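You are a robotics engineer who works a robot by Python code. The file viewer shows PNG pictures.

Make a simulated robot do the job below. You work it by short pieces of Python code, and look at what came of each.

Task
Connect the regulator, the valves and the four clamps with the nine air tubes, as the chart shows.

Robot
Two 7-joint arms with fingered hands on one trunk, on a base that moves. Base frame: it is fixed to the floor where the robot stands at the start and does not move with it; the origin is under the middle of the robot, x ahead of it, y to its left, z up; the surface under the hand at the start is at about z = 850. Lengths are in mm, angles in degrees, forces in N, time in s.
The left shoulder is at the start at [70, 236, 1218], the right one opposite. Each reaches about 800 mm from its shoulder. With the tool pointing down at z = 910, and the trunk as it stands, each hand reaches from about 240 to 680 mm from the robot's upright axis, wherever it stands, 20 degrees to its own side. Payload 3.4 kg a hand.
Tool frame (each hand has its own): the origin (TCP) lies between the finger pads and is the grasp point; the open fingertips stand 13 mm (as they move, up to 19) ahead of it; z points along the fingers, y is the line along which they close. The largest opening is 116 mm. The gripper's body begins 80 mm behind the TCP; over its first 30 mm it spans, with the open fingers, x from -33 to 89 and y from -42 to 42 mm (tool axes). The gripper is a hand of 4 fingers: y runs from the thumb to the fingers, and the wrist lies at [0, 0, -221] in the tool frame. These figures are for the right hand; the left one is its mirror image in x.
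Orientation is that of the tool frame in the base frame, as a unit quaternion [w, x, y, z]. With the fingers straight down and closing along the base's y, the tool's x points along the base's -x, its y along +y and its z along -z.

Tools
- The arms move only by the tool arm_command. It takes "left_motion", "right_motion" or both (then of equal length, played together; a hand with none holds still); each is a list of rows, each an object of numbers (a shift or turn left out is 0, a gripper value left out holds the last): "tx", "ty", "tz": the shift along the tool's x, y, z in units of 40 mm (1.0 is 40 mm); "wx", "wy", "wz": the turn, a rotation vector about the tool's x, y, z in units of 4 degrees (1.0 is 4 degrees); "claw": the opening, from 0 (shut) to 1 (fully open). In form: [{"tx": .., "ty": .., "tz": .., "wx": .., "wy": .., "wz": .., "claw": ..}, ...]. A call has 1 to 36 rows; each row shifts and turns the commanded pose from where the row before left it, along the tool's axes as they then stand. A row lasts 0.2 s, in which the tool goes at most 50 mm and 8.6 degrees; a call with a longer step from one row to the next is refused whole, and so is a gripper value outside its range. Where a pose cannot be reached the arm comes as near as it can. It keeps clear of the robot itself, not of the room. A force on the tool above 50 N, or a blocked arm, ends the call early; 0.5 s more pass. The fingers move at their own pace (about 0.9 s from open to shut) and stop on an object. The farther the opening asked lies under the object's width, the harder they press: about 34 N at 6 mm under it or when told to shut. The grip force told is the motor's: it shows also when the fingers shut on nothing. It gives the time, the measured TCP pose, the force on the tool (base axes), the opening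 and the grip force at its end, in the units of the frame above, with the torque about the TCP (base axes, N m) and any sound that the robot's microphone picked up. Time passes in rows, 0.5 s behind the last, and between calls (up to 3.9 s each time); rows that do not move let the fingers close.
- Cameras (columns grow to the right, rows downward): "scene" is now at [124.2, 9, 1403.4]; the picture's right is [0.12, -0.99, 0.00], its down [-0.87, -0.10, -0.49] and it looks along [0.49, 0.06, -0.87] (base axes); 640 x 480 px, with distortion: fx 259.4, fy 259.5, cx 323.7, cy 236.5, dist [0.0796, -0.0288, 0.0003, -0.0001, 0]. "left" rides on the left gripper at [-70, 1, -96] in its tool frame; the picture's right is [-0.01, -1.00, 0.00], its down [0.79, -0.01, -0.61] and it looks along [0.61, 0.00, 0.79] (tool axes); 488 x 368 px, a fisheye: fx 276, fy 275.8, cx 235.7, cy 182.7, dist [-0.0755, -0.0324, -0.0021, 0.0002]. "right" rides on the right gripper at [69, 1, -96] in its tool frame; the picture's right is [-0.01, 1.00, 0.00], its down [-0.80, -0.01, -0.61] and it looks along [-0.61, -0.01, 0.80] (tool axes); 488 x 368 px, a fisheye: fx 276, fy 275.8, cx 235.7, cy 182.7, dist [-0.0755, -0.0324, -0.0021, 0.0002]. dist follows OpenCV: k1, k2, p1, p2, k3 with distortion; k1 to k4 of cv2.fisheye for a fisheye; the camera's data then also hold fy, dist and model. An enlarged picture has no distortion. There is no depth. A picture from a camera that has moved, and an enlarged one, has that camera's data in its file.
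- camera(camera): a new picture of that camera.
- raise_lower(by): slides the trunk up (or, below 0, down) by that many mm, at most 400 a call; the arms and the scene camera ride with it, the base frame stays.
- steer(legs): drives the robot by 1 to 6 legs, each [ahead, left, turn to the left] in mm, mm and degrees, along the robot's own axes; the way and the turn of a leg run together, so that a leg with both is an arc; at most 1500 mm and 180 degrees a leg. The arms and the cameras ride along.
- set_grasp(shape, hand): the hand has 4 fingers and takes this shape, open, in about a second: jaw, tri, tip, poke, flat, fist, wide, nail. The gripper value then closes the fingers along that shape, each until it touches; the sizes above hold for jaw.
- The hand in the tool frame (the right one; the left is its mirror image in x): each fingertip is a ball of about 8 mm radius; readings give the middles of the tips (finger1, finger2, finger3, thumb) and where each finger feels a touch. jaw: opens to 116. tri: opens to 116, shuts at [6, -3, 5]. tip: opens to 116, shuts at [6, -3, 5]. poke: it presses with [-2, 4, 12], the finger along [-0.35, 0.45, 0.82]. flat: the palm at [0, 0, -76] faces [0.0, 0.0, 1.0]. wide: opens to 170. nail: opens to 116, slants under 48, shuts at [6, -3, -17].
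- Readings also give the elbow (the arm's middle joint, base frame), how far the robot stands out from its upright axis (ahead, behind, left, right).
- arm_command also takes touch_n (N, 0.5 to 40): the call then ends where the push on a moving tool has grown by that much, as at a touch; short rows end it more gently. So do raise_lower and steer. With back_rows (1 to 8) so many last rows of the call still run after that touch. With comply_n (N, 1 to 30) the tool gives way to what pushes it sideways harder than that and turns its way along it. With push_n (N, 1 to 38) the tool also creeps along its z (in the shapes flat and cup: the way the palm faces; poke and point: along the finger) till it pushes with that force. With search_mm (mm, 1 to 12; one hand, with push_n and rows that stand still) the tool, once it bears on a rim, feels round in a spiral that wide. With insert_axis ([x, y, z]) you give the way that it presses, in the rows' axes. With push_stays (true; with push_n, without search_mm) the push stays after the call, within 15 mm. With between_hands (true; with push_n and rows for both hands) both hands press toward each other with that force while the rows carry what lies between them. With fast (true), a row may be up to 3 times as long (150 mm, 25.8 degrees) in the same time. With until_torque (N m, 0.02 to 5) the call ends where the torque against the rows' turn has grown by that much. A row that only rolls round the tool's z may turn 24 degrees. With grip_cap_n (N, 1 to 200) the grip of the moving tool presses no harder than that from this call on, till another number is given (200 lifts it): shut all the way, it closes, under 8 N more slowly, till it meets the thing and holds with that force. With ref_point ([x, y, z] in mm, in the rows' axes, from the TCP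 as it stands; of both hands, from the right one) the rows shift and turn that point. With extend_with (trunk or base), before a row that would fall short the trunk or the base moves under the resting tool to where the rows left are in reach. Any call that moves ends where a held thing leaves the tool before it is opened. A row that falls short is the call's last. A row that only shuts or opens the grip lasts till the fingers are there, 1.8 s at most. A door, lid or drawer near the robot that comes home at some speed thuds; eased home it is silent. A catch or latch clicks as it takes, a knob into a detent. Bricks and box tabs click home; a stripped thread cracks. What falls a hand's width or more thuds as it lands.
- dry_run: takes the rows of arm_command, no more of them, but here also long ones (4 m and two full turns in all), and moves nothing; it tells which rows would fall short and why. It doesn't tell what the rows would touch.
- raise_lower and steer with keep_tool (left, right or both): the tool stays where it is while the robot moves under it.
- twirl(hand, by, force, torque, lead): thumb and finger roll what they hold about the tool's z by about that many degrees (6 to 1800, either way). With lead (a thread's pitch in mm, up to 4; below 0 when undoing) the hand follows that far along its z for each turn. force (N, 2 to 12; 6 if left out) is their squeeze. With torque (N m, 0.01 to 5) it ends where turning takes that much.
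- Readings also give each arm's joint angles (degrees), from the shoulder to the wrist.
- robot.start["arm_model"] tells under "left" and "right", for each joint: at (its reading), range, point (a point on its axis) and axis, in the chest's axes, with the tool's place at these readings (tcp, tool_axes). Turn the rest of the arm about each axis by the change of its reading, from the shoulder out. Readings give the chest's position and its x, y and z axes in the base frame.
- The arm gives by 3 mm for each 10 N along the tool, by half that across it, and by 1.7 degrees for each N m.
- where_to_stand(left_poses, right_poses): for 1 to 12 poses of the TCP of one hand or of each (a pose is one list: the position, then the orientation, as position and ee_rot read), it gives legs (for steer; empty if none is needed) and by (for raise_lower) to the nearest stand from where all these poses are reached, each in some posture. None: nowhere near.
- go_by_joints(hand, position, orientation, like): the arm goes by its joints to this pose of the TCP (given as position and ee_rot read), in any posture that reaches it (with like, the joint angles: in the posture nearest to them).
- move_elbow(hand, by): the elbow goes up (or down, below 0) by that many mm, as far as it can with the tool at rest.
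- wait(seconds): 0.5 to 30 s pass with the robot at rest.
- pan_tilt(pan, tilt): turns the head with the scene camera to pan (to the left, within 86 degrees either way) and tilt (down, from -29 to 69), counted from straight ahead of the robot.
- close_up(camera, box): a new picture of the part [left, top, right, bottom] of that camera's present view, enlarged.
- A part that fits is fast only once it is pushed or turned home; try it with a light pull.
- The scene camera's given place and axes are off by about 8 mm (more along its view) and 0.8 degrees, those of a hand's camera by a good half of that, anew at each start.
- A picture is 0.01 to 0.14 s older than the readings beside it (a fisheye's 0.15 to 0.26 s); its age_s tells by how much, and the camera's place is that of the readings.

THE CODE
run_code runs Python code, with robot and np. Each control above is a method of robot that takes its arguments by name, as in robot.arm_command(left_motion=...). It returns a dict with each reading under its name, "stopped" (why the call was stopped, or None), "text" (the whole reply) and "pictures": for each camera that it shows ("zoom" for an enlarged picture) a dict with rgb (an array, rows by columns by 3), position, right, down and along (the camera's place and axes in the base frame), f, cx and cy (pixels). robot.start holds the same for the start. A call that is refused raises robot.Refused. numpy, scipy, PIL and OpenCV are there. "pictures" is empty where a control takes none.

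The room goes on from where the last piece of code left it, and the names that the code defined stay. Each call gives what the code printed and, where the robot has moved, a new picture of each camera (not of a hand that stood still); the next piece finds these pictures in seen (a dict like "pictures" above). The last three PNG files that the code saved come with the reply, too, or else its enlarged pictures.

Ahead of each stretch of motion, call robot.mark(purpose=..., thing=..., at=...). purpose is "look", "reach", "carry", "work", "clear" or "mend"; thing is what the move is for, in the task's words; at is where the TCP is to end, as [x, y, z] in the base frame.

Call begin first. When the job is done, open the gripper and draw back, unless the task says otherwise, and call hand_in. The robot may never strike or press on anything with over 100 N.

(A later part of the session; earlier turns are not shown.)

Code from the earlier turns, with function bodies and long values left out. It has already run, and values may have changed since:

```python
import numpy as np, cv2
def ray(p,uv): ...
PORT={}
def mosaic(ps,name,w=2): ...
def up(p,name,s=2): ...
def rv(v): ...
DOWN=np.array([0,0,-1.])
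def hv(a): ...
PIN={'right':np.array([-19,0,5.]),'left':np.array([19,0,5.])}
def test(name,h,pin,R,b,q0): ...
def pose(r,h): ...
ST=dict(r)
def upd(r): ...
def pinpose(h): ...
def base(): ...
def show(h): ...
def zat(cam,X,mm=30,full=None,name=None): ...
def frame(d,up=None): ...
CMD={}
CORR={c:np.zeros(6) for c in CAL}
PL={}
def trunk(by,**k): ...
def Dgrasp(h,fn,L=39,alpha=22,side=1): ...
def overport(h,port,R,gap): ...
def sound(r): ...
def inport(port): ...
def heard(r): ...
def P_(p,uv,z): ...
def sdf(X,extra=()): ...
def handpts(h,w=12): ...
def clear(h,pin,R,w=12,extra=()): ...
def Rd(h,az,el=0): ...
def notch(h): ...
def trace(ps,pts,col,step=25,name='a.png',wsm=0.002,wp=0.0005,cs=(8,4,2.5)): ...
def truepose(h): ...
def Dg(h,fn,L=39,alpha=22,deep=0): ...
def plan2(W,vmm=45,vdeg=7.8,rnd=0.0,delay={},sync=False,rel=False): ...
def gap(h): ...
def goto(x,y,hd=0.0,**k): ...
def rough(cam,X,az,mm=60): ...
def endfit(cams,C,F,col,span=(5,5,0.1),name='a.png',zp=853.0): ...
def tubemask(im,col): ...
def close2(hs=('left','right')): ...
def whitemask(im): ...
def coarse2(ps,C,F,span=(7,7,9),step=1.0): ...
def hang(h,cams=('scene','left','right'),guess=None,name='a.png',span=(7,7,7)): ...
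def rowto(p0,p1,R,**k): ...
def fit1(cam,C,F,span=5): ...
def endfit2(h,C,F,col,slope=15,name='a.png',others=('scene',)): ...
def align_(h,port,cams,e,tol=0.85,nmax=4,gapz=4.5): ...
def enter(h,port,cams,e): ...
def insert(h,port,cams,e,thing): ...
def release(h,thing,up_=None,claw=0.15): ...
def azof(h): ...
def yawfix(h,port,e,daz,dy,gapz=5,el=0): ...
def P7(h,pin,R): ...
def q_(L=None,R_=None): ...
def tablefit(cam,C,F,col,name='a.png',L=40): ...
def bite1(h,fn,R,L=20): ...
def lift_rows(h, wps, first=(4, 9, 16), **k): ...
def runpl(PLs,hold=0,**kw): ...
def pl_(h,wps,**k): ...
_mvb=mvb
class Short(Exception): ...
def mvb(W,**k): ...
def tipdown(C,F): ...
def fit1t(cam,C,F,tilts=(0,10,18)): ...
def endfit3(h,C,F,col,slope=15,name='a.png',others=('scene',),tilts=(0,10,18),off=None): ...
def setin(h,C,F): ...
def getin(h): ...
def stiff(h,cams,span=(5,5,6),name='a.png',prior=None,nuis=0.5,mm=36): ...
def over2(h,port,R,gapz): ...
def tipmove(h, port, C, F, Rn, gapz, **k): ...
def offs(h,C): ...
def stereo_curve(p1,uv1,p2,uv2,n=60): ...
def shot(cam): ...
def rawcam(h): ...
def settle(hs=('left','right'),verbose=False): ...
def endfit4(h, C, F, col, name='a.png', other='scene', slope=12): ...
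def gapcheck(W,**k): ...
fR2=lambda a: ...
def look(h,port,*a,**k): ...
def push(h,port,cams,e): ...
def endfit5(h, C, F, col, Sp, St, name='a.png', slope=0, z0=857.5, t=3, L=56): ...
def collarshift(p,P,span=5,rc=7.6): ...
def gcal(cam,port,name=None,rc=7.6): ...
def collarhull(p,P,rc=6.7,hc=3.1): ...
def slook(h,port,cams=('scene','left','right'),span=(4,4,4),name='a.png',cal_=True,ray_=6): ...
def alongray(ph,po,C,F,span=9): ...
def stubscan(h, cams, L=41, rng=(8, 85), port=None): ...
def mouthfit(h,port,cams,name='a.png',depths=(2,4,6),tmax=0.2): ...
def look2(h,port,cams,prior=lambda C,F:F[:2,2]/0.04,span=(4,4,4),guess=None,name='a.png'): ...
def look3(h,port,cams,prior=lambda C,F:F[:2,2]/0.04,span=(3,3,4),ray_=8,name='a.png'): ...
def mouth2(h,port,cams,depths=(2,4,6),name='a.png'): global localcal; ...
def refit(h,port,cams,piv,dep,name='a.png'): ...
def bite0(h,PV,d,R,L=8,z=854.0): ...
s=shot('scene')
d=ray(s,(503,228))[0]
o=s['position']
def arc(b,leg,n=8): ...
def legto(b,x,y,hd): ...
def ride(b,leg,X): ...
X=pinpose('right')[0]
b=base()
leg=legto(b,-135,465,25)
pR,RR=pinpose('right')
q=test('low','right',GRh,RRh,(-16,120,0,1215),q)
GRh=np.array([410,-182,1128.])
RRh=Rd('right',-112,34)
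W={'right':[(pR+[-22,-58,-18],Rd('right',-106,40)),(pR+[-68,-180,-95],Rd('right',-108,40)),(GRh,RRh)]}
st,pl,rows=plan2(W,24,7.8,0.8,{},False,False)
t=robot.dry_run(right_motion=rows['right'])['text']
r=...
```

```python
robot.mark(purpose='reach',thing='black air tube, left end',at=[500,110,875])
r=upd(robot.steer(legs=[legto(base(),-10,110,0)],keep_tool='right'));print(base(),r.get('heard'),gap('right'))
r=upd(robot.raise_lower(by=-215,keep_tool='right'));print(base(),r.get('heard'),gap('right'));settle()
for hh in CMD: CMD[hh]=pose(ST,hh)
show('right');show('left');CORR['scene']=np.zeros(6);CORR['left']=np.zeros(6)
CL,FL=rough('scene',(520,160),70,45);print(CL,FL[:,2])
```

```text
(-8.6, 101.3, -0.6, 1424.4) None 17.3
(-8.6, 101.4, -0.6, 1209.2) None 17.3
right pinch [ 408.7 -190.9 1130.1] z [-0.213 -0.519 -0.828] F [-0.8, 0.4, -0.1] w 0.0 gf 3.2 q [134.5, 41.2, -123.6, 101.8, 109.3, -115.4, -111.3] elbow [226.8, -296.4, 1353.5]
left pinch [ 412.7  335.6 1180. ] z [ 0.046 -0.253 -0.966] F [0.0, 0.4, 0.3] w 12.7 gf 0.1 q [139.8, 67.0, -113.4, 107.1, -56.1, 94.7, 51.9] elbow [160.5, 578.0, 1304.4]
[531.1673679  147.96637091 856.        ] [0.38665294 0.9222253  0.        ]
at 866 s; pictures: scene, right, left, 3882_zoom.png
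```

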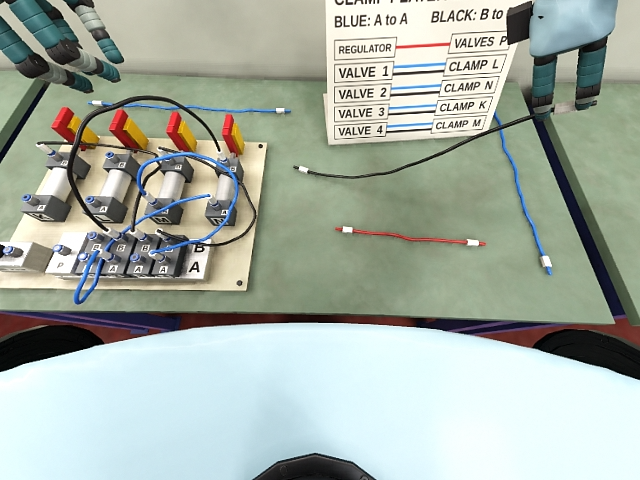

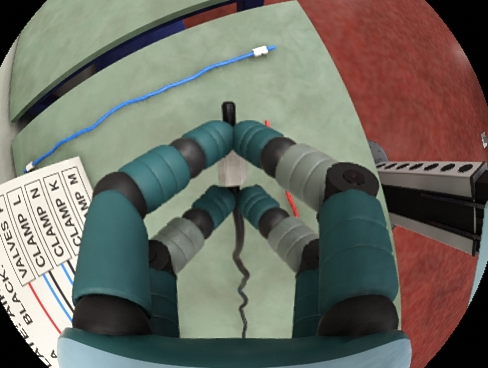

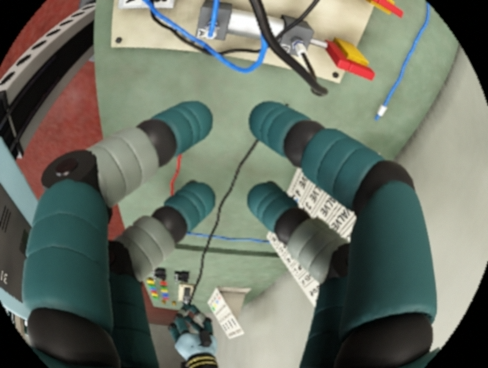

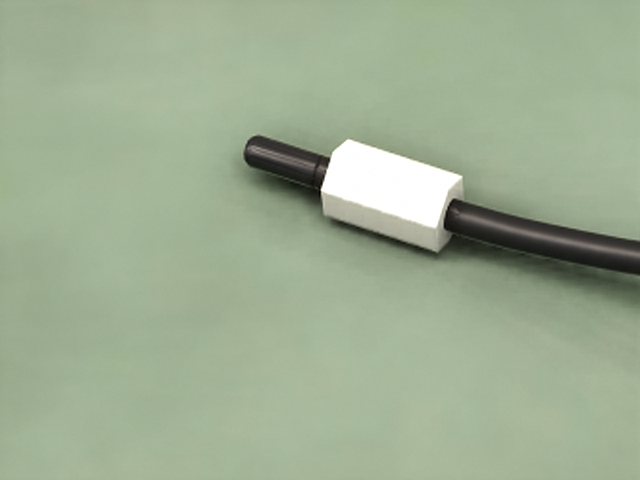

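```python
SB=zat('scene',CL+FL[:,2]*8,34);SA=zat('scene',CL-FL[:,2]*39,50)
RL=Rd('left',68,8);GLh=CL-FL[:,2]*45;GLh[2]=930
r=mvb({'left':[(np.array([465,190,1165.]),Rd('left',82,-2),0.13),(GLh+[-8,18,90],RL),(GLh,RL)]},rnd=0.6,hold=3);settle(('left',))
CL,FL,fL=endfit4('left',CL,FL,'black',slope=14)
GL,RL,azl,ell=Dg('left',fL,41,24,3);print(GL,azl,ell,clear('left',GL,RL,15))
```

```text
left pinch [514.3 109.5 930. ] z [ 0.05  0.13 -0.99] F [-0.7, 0.6, 0.9] w 14.3 gf 0.1 q [104.3, 3.6, -120.2, 70.1, -71.9, 73.6, 38.5] elbow [333.8, 328.1, 1263.3]
  err [0.7 3.  0. ] gap 31.1
tilt 1.2 pivot [524.7 133.4 856.3] offset [-0.3 -0.9  0.1]
tube [[524.8, 133.4, 856.2], [517.6, 116.0, 859.2], [511.0, 98.6, 862.8], [506.0, 83.8, 866.4]] cost -4.15
[510.32873095  96.46845705 860.5383783 ] 68.65204400670005 13.871686071148876 (np.float64(129.44041991646216), np.float64(7.121718602447686))
at 870 s; pictures: scene, left, a.png
```

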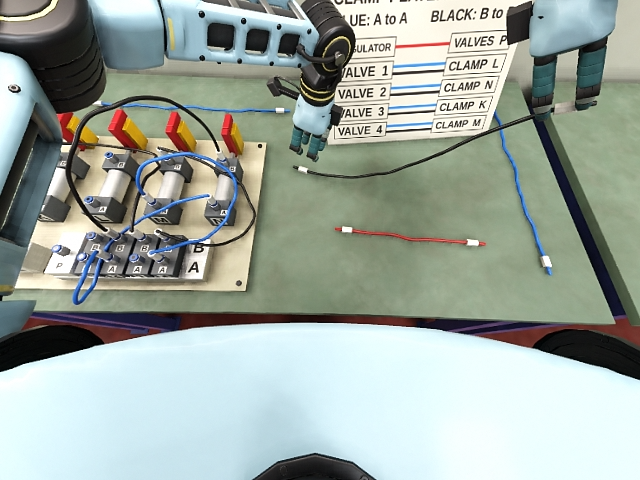

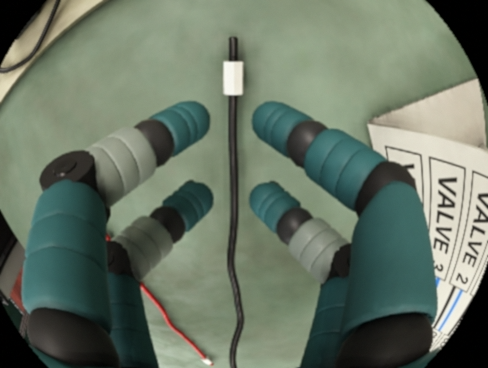

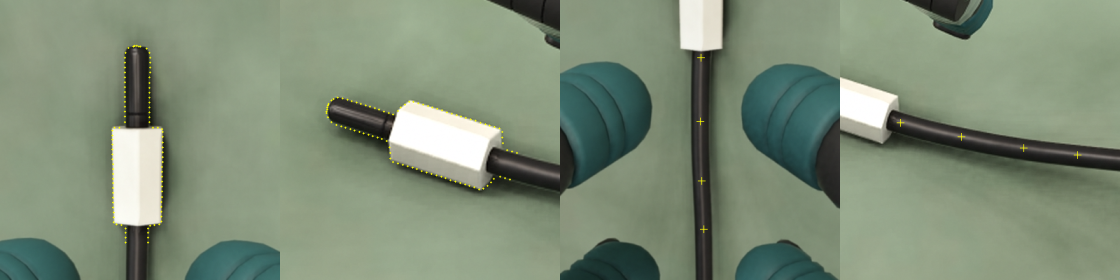

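```python
r=mvb({'left':[(GL-RL[:,2]*18,RL),(GL+[0,0,0.3],RL)]},vmm=18,rel=True,rnd=0.3,hold=1)
close2(('left',));settle()
for hh in CMD: CMD[hh]=pose(ST,hh)
pL,_=pinpose('left')
RRd=Rd('right',-96,22);GRd=np.array([450,-175,860.])
W={'left':[(pL+[0,3,30],RL),(np.array([495,115,980.]),Rd('left',76,10)),(np.array([485,135,1070.]),Rd('left',82,20)),(np.array([482,128,1128.]),Rd('left',84,25))],
   'right':[(np.array([422,-200,1060.]),Rd('right',-104,26)),(np.array([445,-190,930.]),RRd),(GRd,RRd)]}
gapcheck(W,vmm=28,rnd=0.5,sync=True);st,pl,rows=plan2(W,28,7.8,0.5,{},True,False);t=robot.dry_run(**{h+'_motion':q for h,q in rows.items()})['text'];print(t[:160])
```

```text
left pinch [512.   96.2 860.5] z [ 0.089  0.22  -0.971] F [-0.4, -0.6, 0.1] w 14.3 gf 0.1 q [96.3, -5.5, -125.4, 62.2, -76.9, 71.0, 43.5] elbow [331.5, 290.9, 1222.7]
  err [ 1.5 -0.1 -0.3] gap 31.1
left gap 19.1 [[-18.7, 8.8, 7.2], [18.8, 9.1, 6.9], [19.2, -10.0, 6.7], [-19.5, -5.5, 5.9]] [0.0, -0.4, 0.6]
grip-grip [392, 368, 349, 334, 323, 319, 322, 331, 347, 363, 381, 398, 405]
wrist-wrist [273, 251, 236, 226, 218, 215, 215, 222, 237, 255, 277, 297, 306]
every row is in reach
left fingertips at the last pose, as now bent (base frame): [[479.0, 163.0, 1148.0], [473.0, 129.0, 1131.0], [492.0, 127.0, 1131.0], [488.
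at 873 s; pictures: scene, left
```

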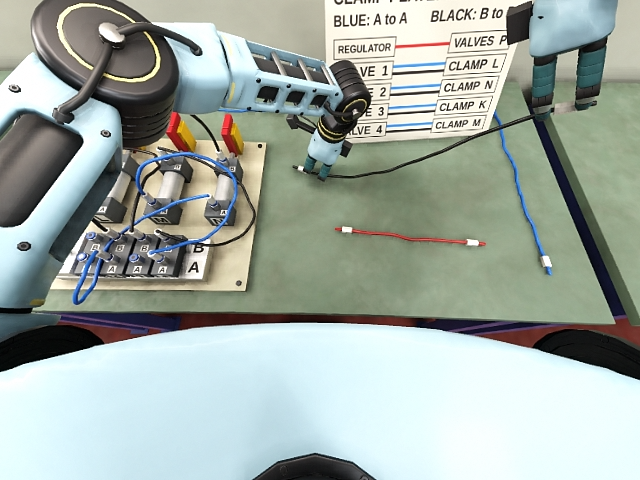

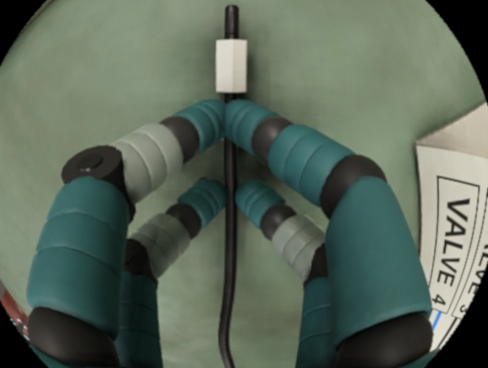

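```python
robot.mark(purpose='carry',thing='black air tube, right plug laid down for a deeper grip',at=(GRd-RRd@PIN['right']).tolist())
r=mvb(W,vmm=28,rnd=0.5,sync=True)
robot.mark(purpose='reach',thing='black air tube, right end',at=(GRd+[0,33,12]-RRd@PIN['right']).tolist())
r=upd(robot.arm_command(right_motion=[{'claw':0.13}]));print(r.get('heard'))
RR=Rd('right',-96,12);r=mvb({'right':[(GRd+[5,52,52],RR)]},vmm=22,hold=4);settle()
CR,FR=rough('right',(447,-197),-96,45);CR,FR,fR=endfit4('right',CR,FR,'black',slope=24)
GR,RR,azr,elr=Dg('right',fR,41,25,3);print(GR,azr,elr,clear('right',GR,RR,15))
```

```text
left pinch [ 481.3  128.2 1129. ] z [ 0.049  0.427 -0.903] F [-0.4, -0.5, 0.0] w 0.0 gf 12.1 q [125.9, -3.2, -115.7, 65.6, -62.0, 103.9, 51.0] elbow [292.5, 296.4, 1359.4]
  err [-0.7  0.1  1.1] gap 19.1
right pinch [ 448.6 -175.4  859.1] z [-0.038 -0.371 -0.928] F [0.2, 1.3, 3.4] w 0.0 gf 5.9 q [99.5, 43.0, -125.3, 100.3, 81.2, -80.0, -116.4] elbow [272.9, -303.8, 1229.5]
  err [-1.3 -0.4 -1. ] gap 13.0
None
right pinch [ 454.9 -122.5  909.2] z [-0.022 -0.21  -0.977] F [0.4, -0.7, -0.7] w 15.8 gf 0.1 q [102.8, 45.0, -118.0, 103.8, 88.6, -80.5, -117.5] elbow [268.5, -310.3, 1243.0]
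  err [-0.1  0.5 -2.8] gap 31.6
tilt 1.4 pivot [ 447.1 -182.6  856.4] offset [2.6 1.2 0.1]
tube [[447.2, -182.7, 856.6], [449.3, -166.5, 866.3], [451.0, -150.2, 875.8], [452.1, -136.4, 883.9]] cost -4.47
[ 451.26498859 -147.29123967  874.35184393] -96.61108514478451 -5.329231309385509 (np.float64(398.27585164101316), np.float64(17.50516778170038))
at 880 s; pictures: scene, right, left, a.png
```

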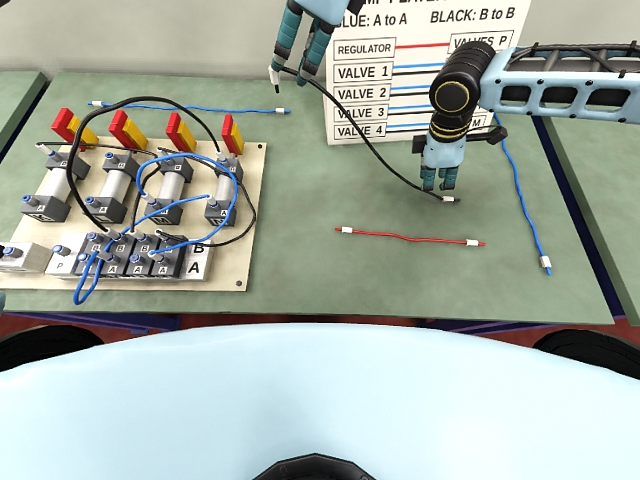

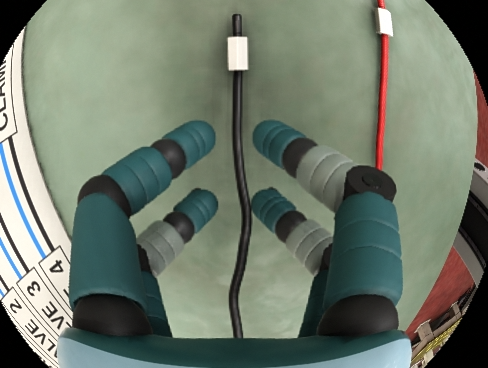

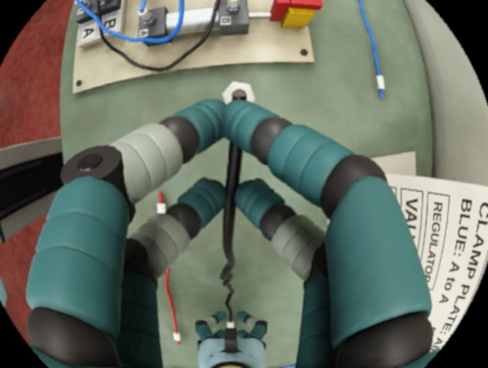

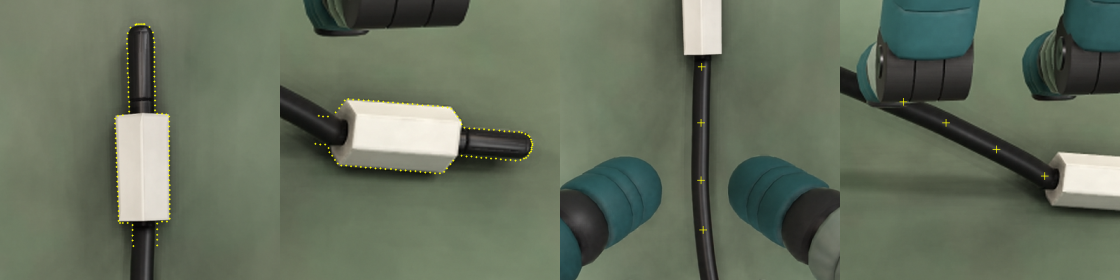

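```python
GR,RR,azr,elr=Dg('right',fR,40.5,26,3)
r=mvb({'right':[(GR,RR)]},vmm=16,rel=True,hold=1)
close2(('right',));settle()
for hh in CMD: CMD[hh]=pose(ST,hh)
pR,_=pinpose('right');pL,_=pinpose('left')
robot.mark(purpose='carry',thing='black air tube to valve 1 port B and clamp L port B',at=(PORT['1B']+[12,17,80]).tolist())
if gap('right')>16.5:
    W={'right':[(pR+[0,3,28],RR),(np.array([420,-170,1050.]),Rd('right',255,0)),(np.array([390,-175,1170.]),Rd('right',245,0))],'left':[(np.array([510,150,1170.]),Rd('left',65,0))]}
    gapcheck(W,vmm=30,rnd=0.4,sync=True);r=mvb(W,vmm=30,rnd=0.4,sync=True,hold=3)
    PL['right']=(np.array([21.,0,14]),frame(DOWN));PL['left']=(np.array([-21.,0,14]),frame(DOWN))
    up(shot('scene'),'a.png',1)
for b in ((-70,520,0,1215.),(-50,560,0,1215.)):
    R=Rd('right',238,-10);G=overport('right','1B',R,11);test('1B','right',G,R,b,ST['right_joint angles']);print(clear('right',G-[0,0,33],R,0,extra=('1B',)))
    q=ST['left_joint angles']
    for az in (30,-10,-40,-65):
        R=Rd('left',az,-10);G=overport('left','LB',R,11);q=test(f'LB {az}','left',G,R,b,q)
```

```text
right pinch [ 450.  -146.5  876.2] z [ 0.008  0.082 -0.997] F [-0.4, -0.6, 0.4] w 15.8 gf 0.1 q [96.5, 60.1, -116.4, 104.6, 91.1, -65.5, -130.7] elbow [218.3, -358.4, 1214.9]
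  err [-1.3  1.3  2. ] gap 31.6
right gap 18.4 [[19.0, 6.9, 7.5], [-18.7, 11.2, 7.1], [-19.1, -7.2, 7.1], [18.8, -5.6, 5.4]] [0.7, -0.5, 0.3]
grip-grip [365, 353, 346, 341, 338, 336, 335, 335, 335, 337, 341, 344, 346]
wrist-wrist [328, 322, 320, 319, 321, 325, 330, 337, 346, 357, 369, 379, 384]
right pinch [ 388.9 -175.4 1169.4] z [ 0.006  0.006 -1.   ] F [0.5, -0.1, -1.7] w 0.0 gf 12.0 q [131.2, 67.8, -101.4, 111.3, 114.5, -108.6, -109.5] elbow [154.6, -376.0, 1290.3]
  err [-1.2 -0.5 -0.7] gap 17.4
left pinch [ 511.9  151.9 1169.9] z [-0.003 -0.002 -1.   ] F [0.1, 0.7, 0.1] w 0.0 gf 12.2 q [122.3, 14.4, -106.2, 64.7, -58.6, 97.0, 23.6] elbow [297.0, 379.0, 1350.9]
  err [ 1.9  2.  -0.2] gap 19.1
1B             e=0.000 [ 111   18 -110  109  101  -63  -61] elbow [ 251.  226. 1303.] wrist [ 303.  513. 1215.]
(np.float64(22.450023795430617), np.float64(88.66090142915766))
LB 30          e=0.000 [  97    2 -107   45  -63   87  -21] elbow [ 270.  740. 1243.] wrist [ 519.  566. 1218.]
LB -10         e=0.000 [  96   -1 -107   39  -68   93  -61] elbow [ 269.  721. 1239.] wrist [ 522.  552. 1218.]
LB -40         e=0.000 [  97   -2 -107   40  -72   94  -90] elbow [ 268.  717. 1240.] wrist [ 518.  543. 1218.]
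LB -65         e=0.001 [  98   -2 -108   43  -75   93 -113] elbow [ 269.  721. 1243.] wrist [ 511.  537. 1218.]
1B             e=0.000 [ 113   26 -111  119   98  -63  -59] elbow [ 258.  225. 1305.] wrist [ 303.  513. 1215.]
(np.float64(22.450023795430617), np.float64(88.66090142915766))
LB 30          e=0.000 [  98   -1 -107   47  -63   86  -15] elbow [ 289.  763. 1245.] wrist [ 520.  566. 1218.]
LB -10         e=0.000 [  97   -5 -106   41  -67   93  -56] elbow [ 286.  744. 1240.] wrist [ 522.  552. 1218.]
LB -40         e=0.000 [  97   -6 -107   41  -71   94  -85] elbow [ 285.  739. 1241.] wrist [ 518.  543. 1218.]
LB -65         e=0.001 [  98   -6 -107   44  -75   93 -108] elbow [ 285.  741. 1244.] wrist [ 511.  537. 1218.]
at 886 s; pictures: scene, right, left, a.png
```

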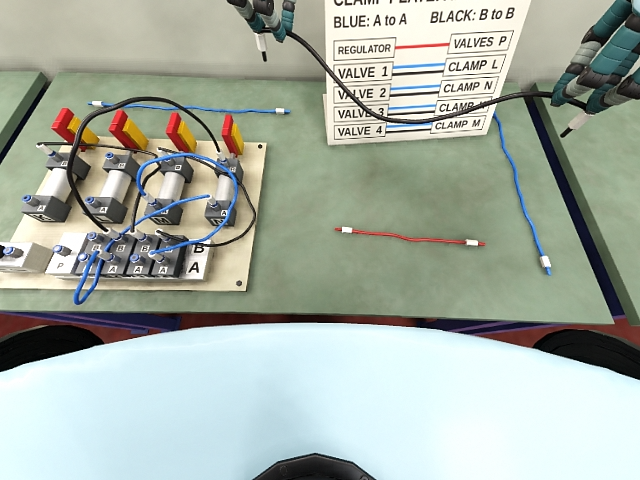

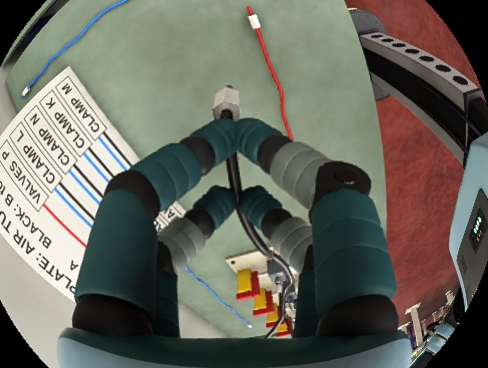

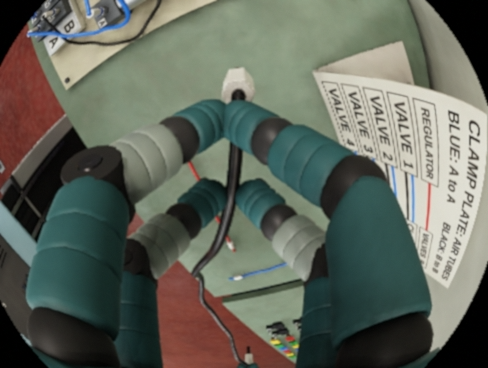

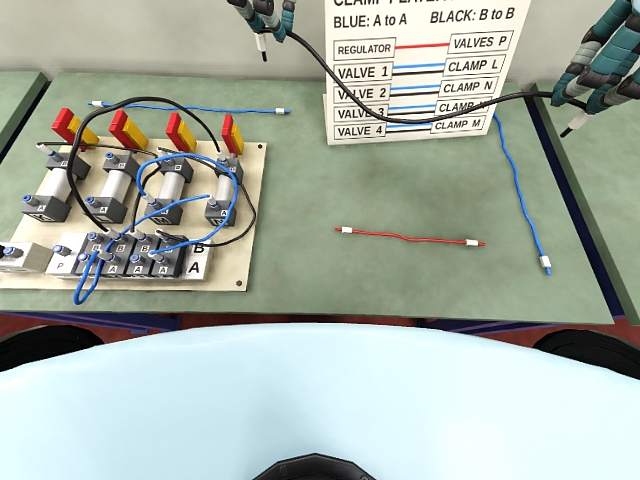

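```python
settle();hang('right',cams=('scene','right'),span=(5,5,6),name='b.png');print(PL['right'][0])
if abs(PL['right'][0][0]-21)>3 or abs(PL['right'][0][2]-14)>5: PL['right']=(np.array([21.,0,14]),frame(DOWN))
trunk(58);r=goto(-50,565)
RR=Rd('right',238,-10);GR=overport('right','1B',RR,12)
W={'right':[(np.array([345,470,1215.]),Rd('right',240,-3)),(np.array([345,575,1130.]),RR),(GR+[0,3,35],RR),(GR,RR)],'left':[(np.array([470,740,1215.]),Rd('left',50,0)),(np.array([490,770,1170.]),Rd('left',35,0)),(np.array([505,745,1105.]),Rd('left',15,-5))]}
gapcheck(W,vmm=32,rnd=0.6,sync=True);_mvb(W,vmm=32,rnd=0.6,sync=True,dryrun=True)
```

```text
plug [ 374.67 -214.89 1147.98] d [ 0.005  0.009 -1.   ] az 62.3 pts [240, 66] inl 0.91 nuis [[0.5, 0.8], [-0.4, 0.8]]
pivot in hand [23.5 -3.  17.6]
[23.54334246 -2.97116586 17.55843692]
base (-50.8, 565.2, -0.0, 1267.5) gaps 19.1 17.4 None
grip-grip [342, 332, 321, 310, 300, 290, 281, 274, 266, 257, 248, 246, 250, 255, 260, 265, 267]
wrist-wrist [383, 374, 365, 356, 347, 339, 333, 331, 329, 326, 323, 325, 331, 338, 345, 351, 353]
17 rows
every row is in reach
left fingertips at the last pose, as now bent (base frame): [[540.0, 758.0, 1105.0], [503.0, 751.0, 1107.0], [508.0, 732.0, 1107.0], [542.0, 749.0, 1106.0]]
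right fingertips at the last pose, as now bent (base frame): [[312.0, 535.0, 991.0], [329.0, 569.0, 999.0], [343.0, 560.0, 998.0], [321.0, 530.0, 992.0]]
at 891 s; pictures: scene, right, left, b.png
```

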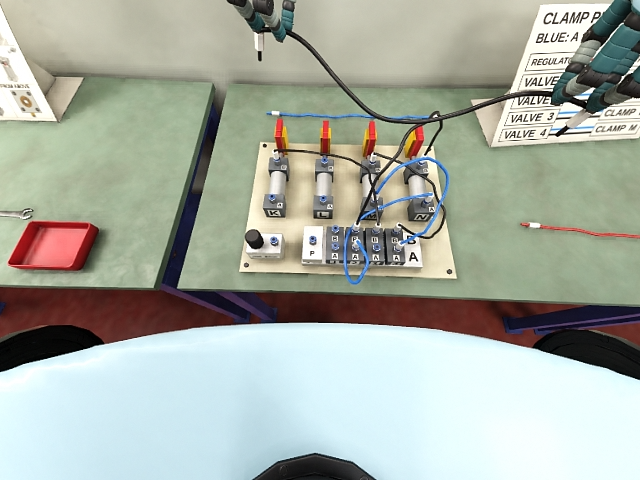

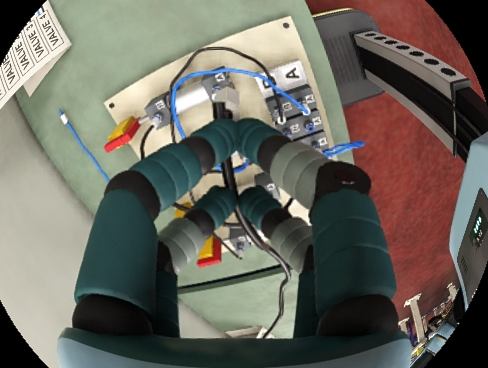

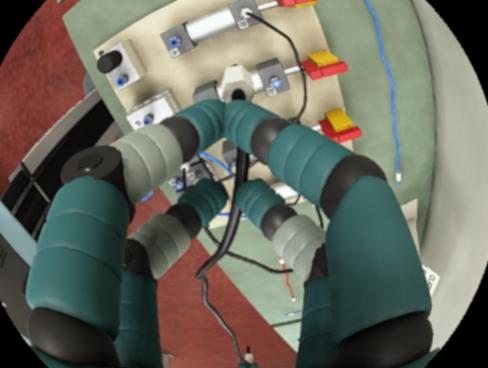

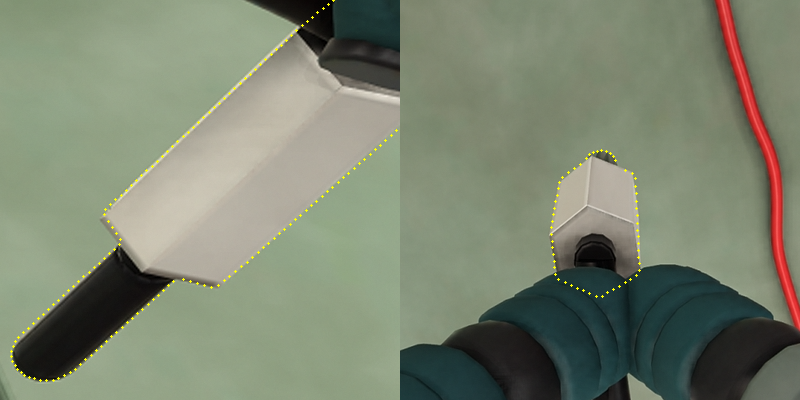

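```python
W['left']=[(np.array([470,750,1215.]),Rd('left',52,0)),(np.array([485,800,1160.]),Rd('left',42,0)),(np.array([490,805,1075.]),Rd('left',35,-5))]
r=mvb(W,vmm=32,rnd=0.6,sync=True,hold=3)
g=stubscan('right',('scene','right'),rng=(5,50),port='1B')
C,F,e=look('right','1B',cams=('scene','right'),guess=g,span=(4,4,4));print('offs',offs('right',C).round(1))
up(zat('scene',[400,600,960],220),'b.png',1)
```

```text
right pinch [338.9 564.1 996.9] z [ 0.09   0.146 -0.985] F [0.0, -0.3, 0.1] w 0.0 gf 11.7 q [109.1, 24.6, -116.9, 118.6, 91.2, -57.3, -56.7] elbow [266.2, 236.3, 1341.4]
  err [ 2.1 -3.7  0.2] gap 17.3
left pinch [ 491.5  800.9 1076.9] z [-0.07  -0.045 -0.997] F [0.9, 0.9, 0.2] w 0.0 gf 12.5 q [107.0, 38.0, -111.5, 70.9, -69.7, 86.5, -25.8] elbow [242.6, 947.0, 1328.2]
  err [ 1.5 -4.1  2. ] gap 19.1
stub angle 11.0 score 0.88
plug [319.18 529.02 970.57] d [-0.022  0.004 -1.   ] az 170.2 pts [35, 66] inl 0.96 nuis [[-0.0, -0.0], [0.0, -0.0]]
tip-port [ 0.59 -2.84 15.63] pivot in hand [23.  -2.8 12.9] notch [19.3  1.1  6.3]
offs [-1.7  4.1]
at 897 s; pictures: scene, right, left, a.png, b.png
```

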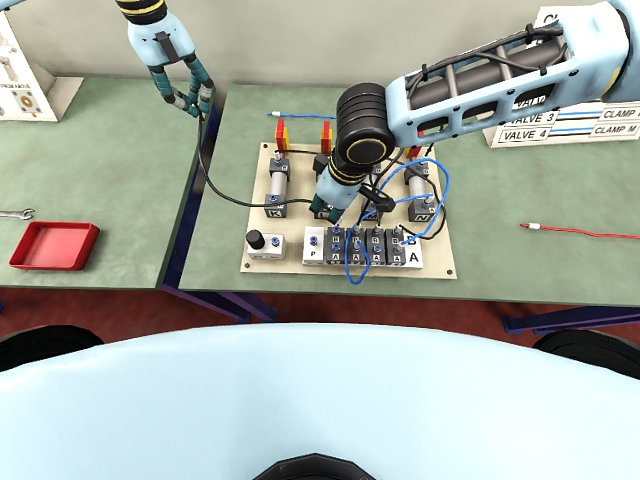

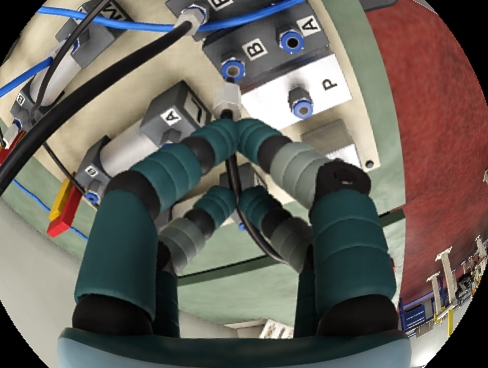

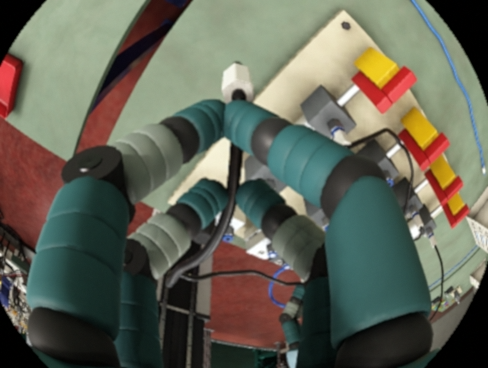

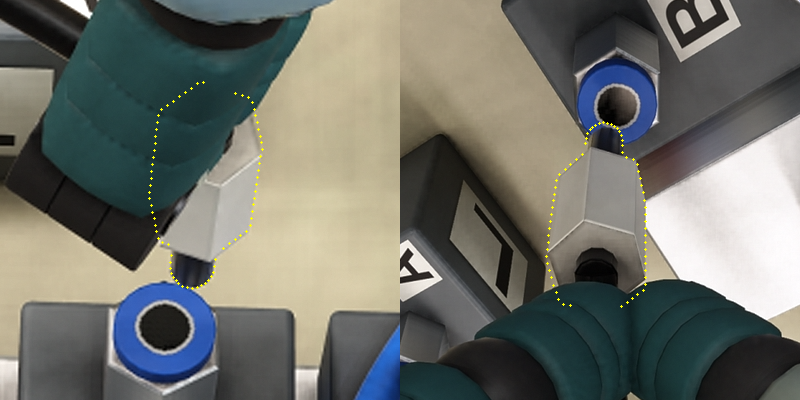

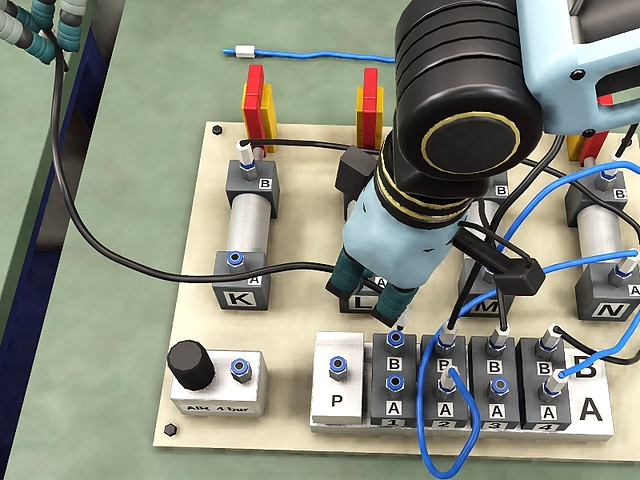

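```python
settle()
for hh in CMD: CMD[hh]=pose(ST,hh)
p,R=pose(ST,'right');piv=p+R@PL['right'][0]-[e[0],e[1],e[2]-6];R2=Rd('right',244,-15);PL['right']=(PL['right'][0]+[0,2.5,0],PL['right'][1]);tcp=piv-R2@PL['right'][0]
r=mvb({'right':[(tcp+R2@PIN['right'],R2)],'left':[(np.array([528,800,1070.]),Rd('left',62,-5))]},sync=True,hold=3)
C,F,e=look('right','1B',cams=('scene','right'),span=(4,4,4));print('offs',offs('right',C).round(1))
```

```text
right pinch [334.7 566.2 989.9] z [ 0.112  0.236 -0.965] F [-0.5, -0.2, 0.6] w 0.0 gf 12.0 q [107.5, 28.7, -118.2, 121.7, 85.4, -51.8, -61.2] elbow [262.5, 219.4, 1335.1]
  err [-1.3 -1.3  0.2] gap 17.3
left pinch [ 528.   800.1 1071. ] z [-0.042 -0.078 -0.996] F [-0.2, 0.5, 0.2] w 0.0 gf 12.0 q [104.9, 34.2, -111.7, 61.2, -67.8, 84.9, -4.8] elbow [251.8, 932.6, 1324.0]
  err [0.  0.1 1. ] gap 19.1
plug [319.63 527.66 964.86] d [ 0.019  0.009 -1.   ] az 25.4 pts [6, 68] inl 0.94 nuis [[0.0, 0.0], [-0.0, 0.0]]
tip-port [ 2.2  -4.05  9.91] pivot in hand [24.6 -2.   9.5] notch [19.3  1.1  6.3]
offs [-1.2  5.1]
at 901 s; pictures: scene, right, left, a.png
```

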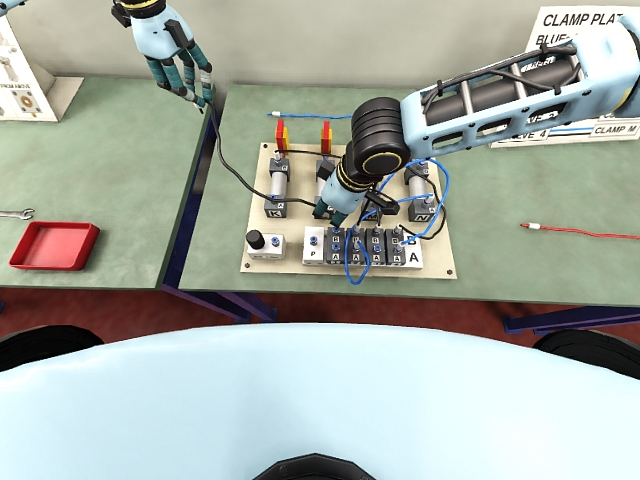

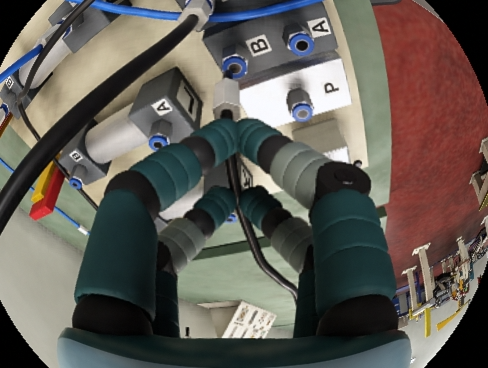

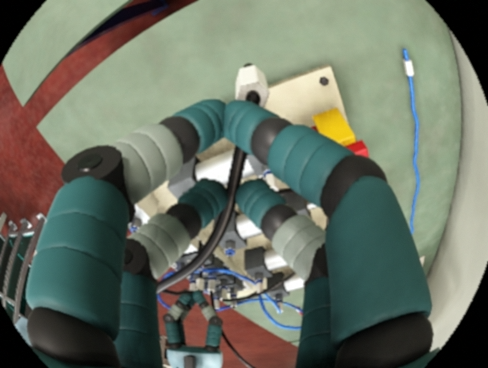

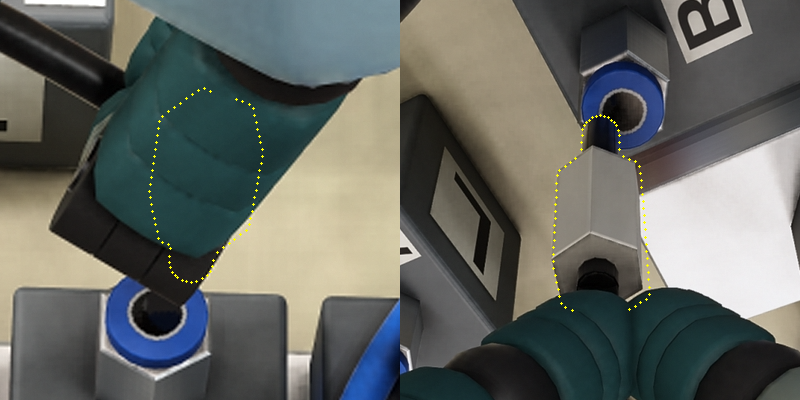

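```python
r=upd(robot.arm_command(right_motion=[{},{},{}],grip_cap_n=3));show('right');print(gap('right'),ST['right_fingertips'])
PL['right']=(np.array([23.,-1,12.5]),PL['right'][1])
C,F,e=look('right','1B',cams=('left','right'),span=(4,4,4));print('offs',offs('right',C).round(1))
```

```text
right pinch [334.8 566.2 989.9] z [ 0.112  0.236 -0.965] F [-0.5, 0.4, -0.5] w 0.0 gf 2.5 q [107.5, 28.6, -118.2, 121.7, 85.4, -51.8, -61.2] elbow [262.5, 219.4, 1335.1]
18.3 [[18.8, 7.5, 6.6], [-19.2, 11.0, 5.5], [-19.1, -7.2, 7.1], [19.5, -3.3, 5.6]]
plug [318.   530.96 957.45] d [-0.057 -0.078 -0.995] az -126.0 pts [48, 48] inl 0.83 nuis [[0.1, -0.0], [0.1, 0.0]]
tip-port [-1.59 -3.25  2.63] pivot in hand [23.   0.5 17.8] notch [19.2  2.1  6.1]
offs [-0.3  2.3]
at 907 s; pictures: scene, a.png
```

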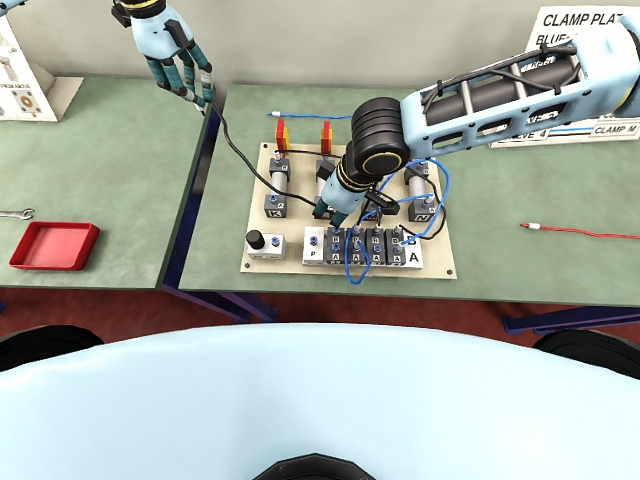

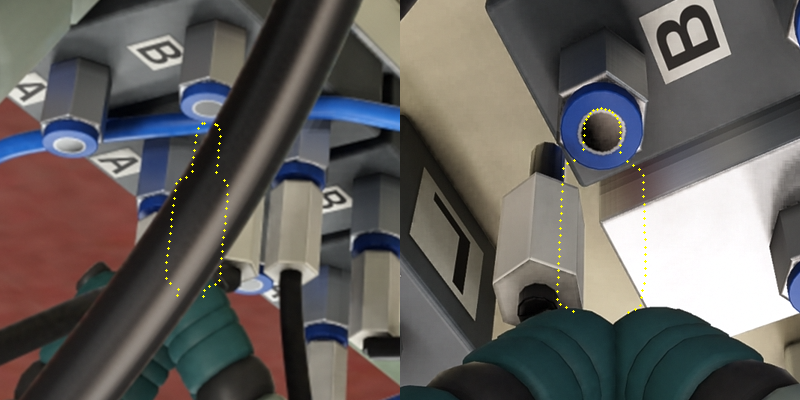

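```python
settle()
for hh in CMD: CMD[hh]=pose(ST,hh)
PL['right']=(np.array([23.,0,13]),PL['right'][1]);R2=Rd('right',234,-10);G=overport('right','1B',R2,10)
GLw=G+hv(47)*352+[0,0,70];print(GLw)
r=mvb({'right':[(G,R2)],'left':[(GLw,Rd('left',42,-3))]},sync=True,vmm=22,hold=3)
mosaic([zat('scene',PORT['1B']+[0,0,25],40),zat('right',PORT['1B']+[0,0,35],45)],'b.png',2)
```

```text
[ 581.92952173  822.30694202 1060.18278977]
left hand out of reach, approached as far as the arm can row 5 (row 5: the arm is stretched; short by 4.0 mm and 1.0 degrees)
right pinch [340.  565.5 989.1] z [ 0.102  0.145 -0.984] F [-0.2, -0.4, 0.6] w 0.0 gf 3.2 q [108.0, 24.2, -117.0, 118.5, 88.9, -57.2, -52.4] elbow [268.7, 239.8, 1336.5]
  err [-1.6  0.4 -1.1] gap 17.0
left pinch [ 577.5  818.4 1061.3] z [-0.04  -0.04  -0.998] F [0.0, 1.4, 0.1] w 0.0 gf 12.4 q [95.5, 12.0, -111.5, 16.1, -66.6, 91.5, -42.2] elbow [288.3, 831.0, 1283.2]
  err [-5.1 -3.2  1. ] gap 19.1
Traceback (most recent call last):
  File "code258", line 5, in <module>
    r=mvb({'right':[(G,R2)],'left':[(GLw,Rd('left',42,-3))]},sync=True,vmm=22,hold=3)
  File "code158", line 7, in mvb
    raise Short(str(r.get('stopped')))
Short: None
at 911 s; pictures: scene, right, left
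```

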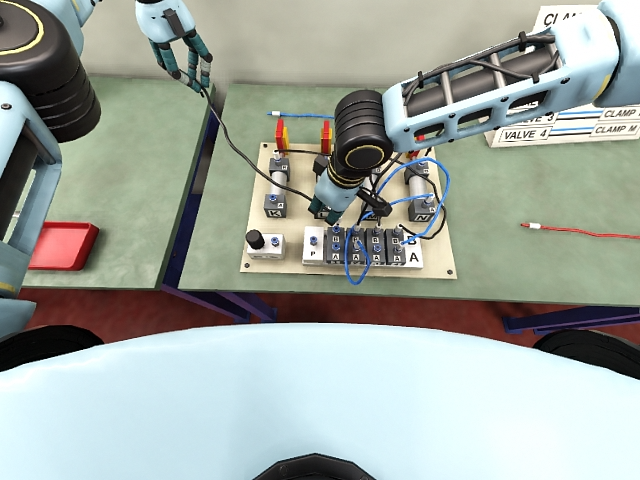

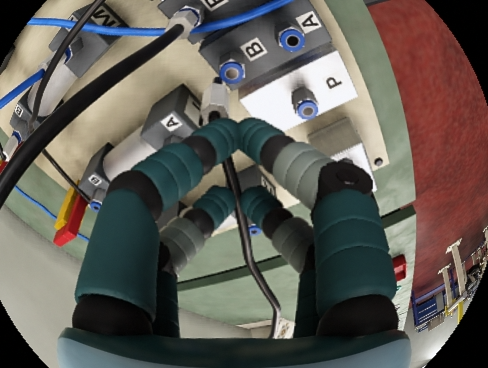

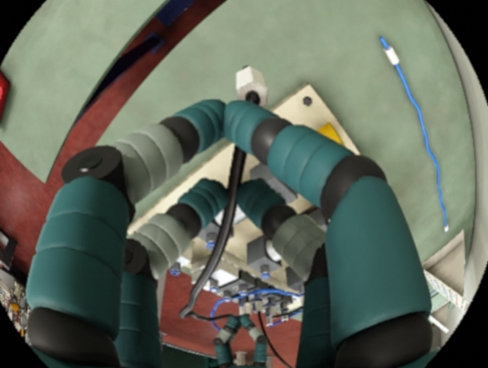

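```python
settle()
for hh in CMD: CMD[hh]=pose(ST,hh)
W={'left':[(np.array([600,770,1065.]),Rd('left',35,12)),(np.array([618,712,1065.]),Rd('left',26,22))]}
st,pl,rows=plan2(W,24,7.8,0.3,{},False,False);t=robot.dry_run(left_motion=rows['left'])['text'];print(t[:150])
if 'every row' in t:
    r=mvb(W,vmm=24,rnd=0.3,hold=4)
    mosaic([zat('scene',PORT['1B']+[0,0,25],40),zat('right',PORT['1B']+[0,0,35],45)],'b.png',2);print(gap('right'))
```

```text
every row is in reach
left fingertips at the last pose, as now bent (base frame): [[643.0, 734.0, 1084.0], [610.0, 721.0, 1069.0], [619.0, 704.0, 1069
left pinch [ 614.8  712.8 1066.7] z [ 0.337  0.162 -0.927] F [0.1, 0.0, -0.8] w 0.0 gf 11.9 q [105.0, 12.1, -117.6, 52.2, -83.3, 70.2, -24.8] elbow [284.3, 832.0, 1325.3]
  err [-3.2  0.8  1.7] gap 19.1
17.0
at 915 s; pictures: scene, left, b.png
```

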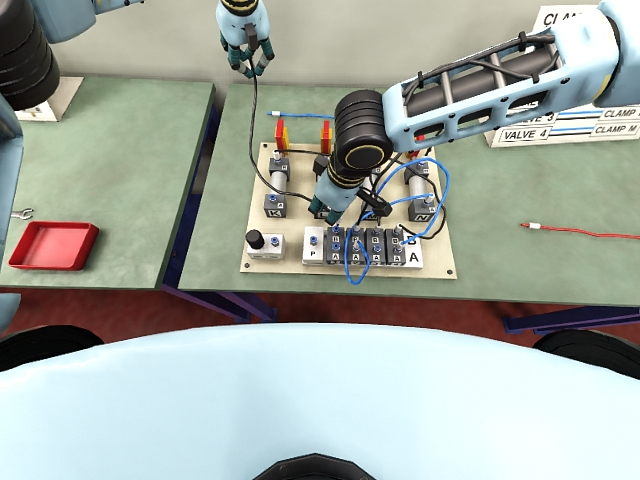

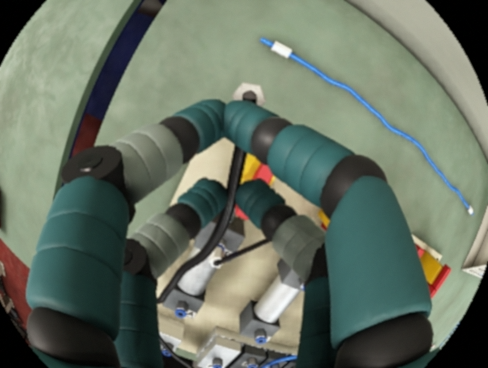

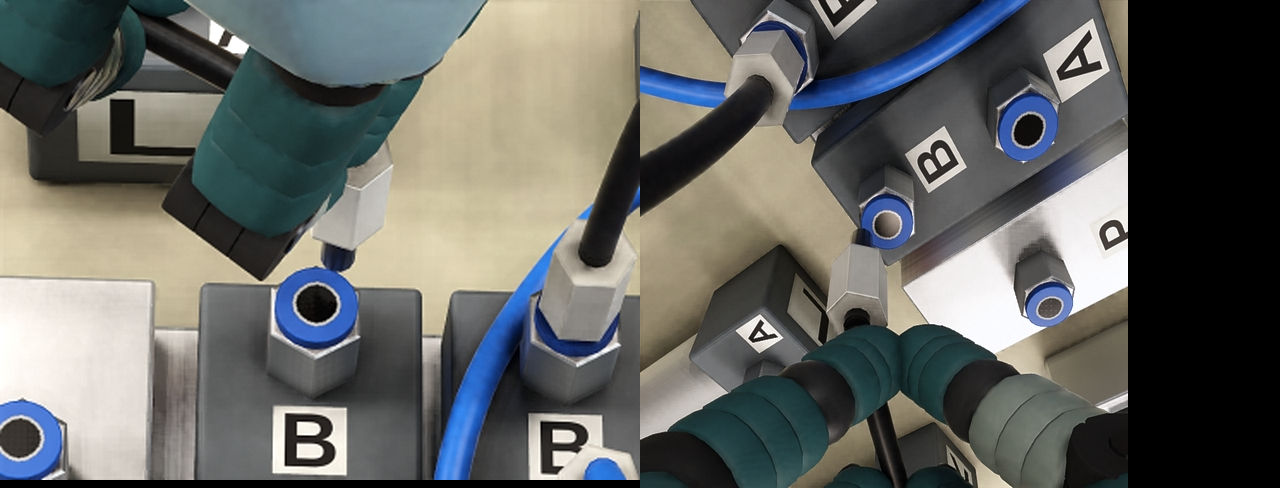

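```python
settle()
for hh in CMD: CMD[hh]=pose(ST,hh)
R2=Rd('right',252,-14);PL['right']=(np.array([23.,1,13]),PL['right'][1]);G=overport('right','1B',R2,12)
r=mvb({'right':[(G,R2)]},vmm=8,vdeg=5,hold=2)
up(zat('right',PORT['1B']+[0,0,40],40),'b.png',1);print(ST['right_fingertips'])
```

```text
right pinch [330.7 570.1 995.4] z [ 0.073  0.227 -0.971] F [0.1, 0.7, -0.4] w 0.0 gf 2.9 q [106.5, 28.4, -115.7, 120.1, 89.5, -54.4, -72.1] elbow [266.0, 222.0, 1324.5]
  err [-0.5  0.6  0.5] gap 17.0
[[18.8, 7.5, 6.6], [-18.3, 9.8, 7.4], [-19.1, -7.2, 7.1], [19.5, -3.3, 5.6]]
at 917 s; pictures: scene, right, b.png
```

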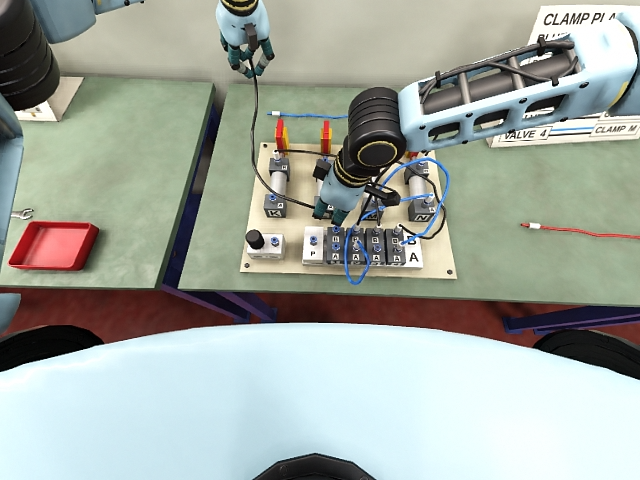

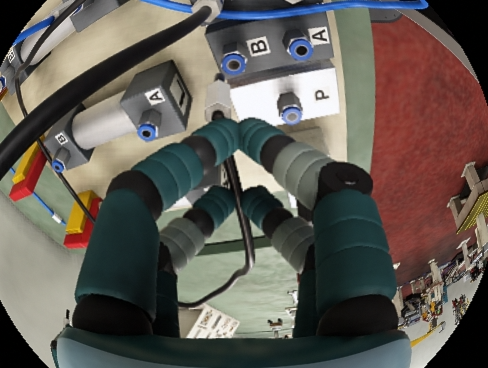

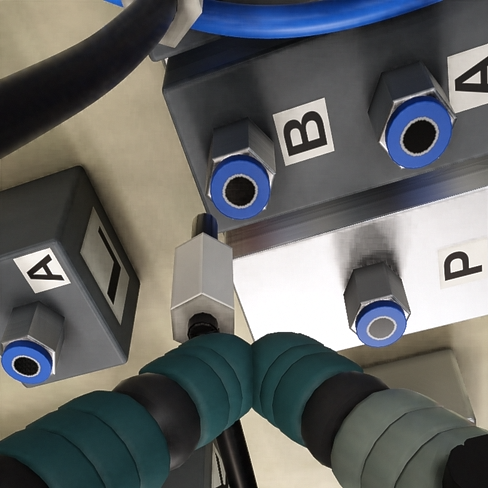

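```python
robot.mark(purpose='mend',thing='black air tube plug at valve 1 port B',at=pose(ST,'right')[0].tolist())
pin,R=pinpose('right');R2=Rd('right',248,16)
r=mvb({'right':[(pin+[0,0,-4],R2)]},vmm=8,vdeg=6,hold=3)
up(zat('right',PORT['1B']+[0,0,55],45),'b.png',1);print(ST['right_fingertips'])
```

```text
right pinch [330.5 571.  990.9] z [-0.1   -0.256 -0.962] F [-0.2, -0.3, -0.5] w 0.0 gf 2.9 q [106.0, 3.9, -114.1, 94.4, 109.5, -82.0, -75.2] elbow [285.0, 335.2, 1333.9]
  err [-0.2  1.  -0.5] gap 17.0
[[18.8, 7.5, 6.6], [-18.3, 9.8, 7.4], [-19.1, -7.2, 7.1], [19.5, -3.3, 5.6]]
at 920 s; pictures: scene, right, b.png
```

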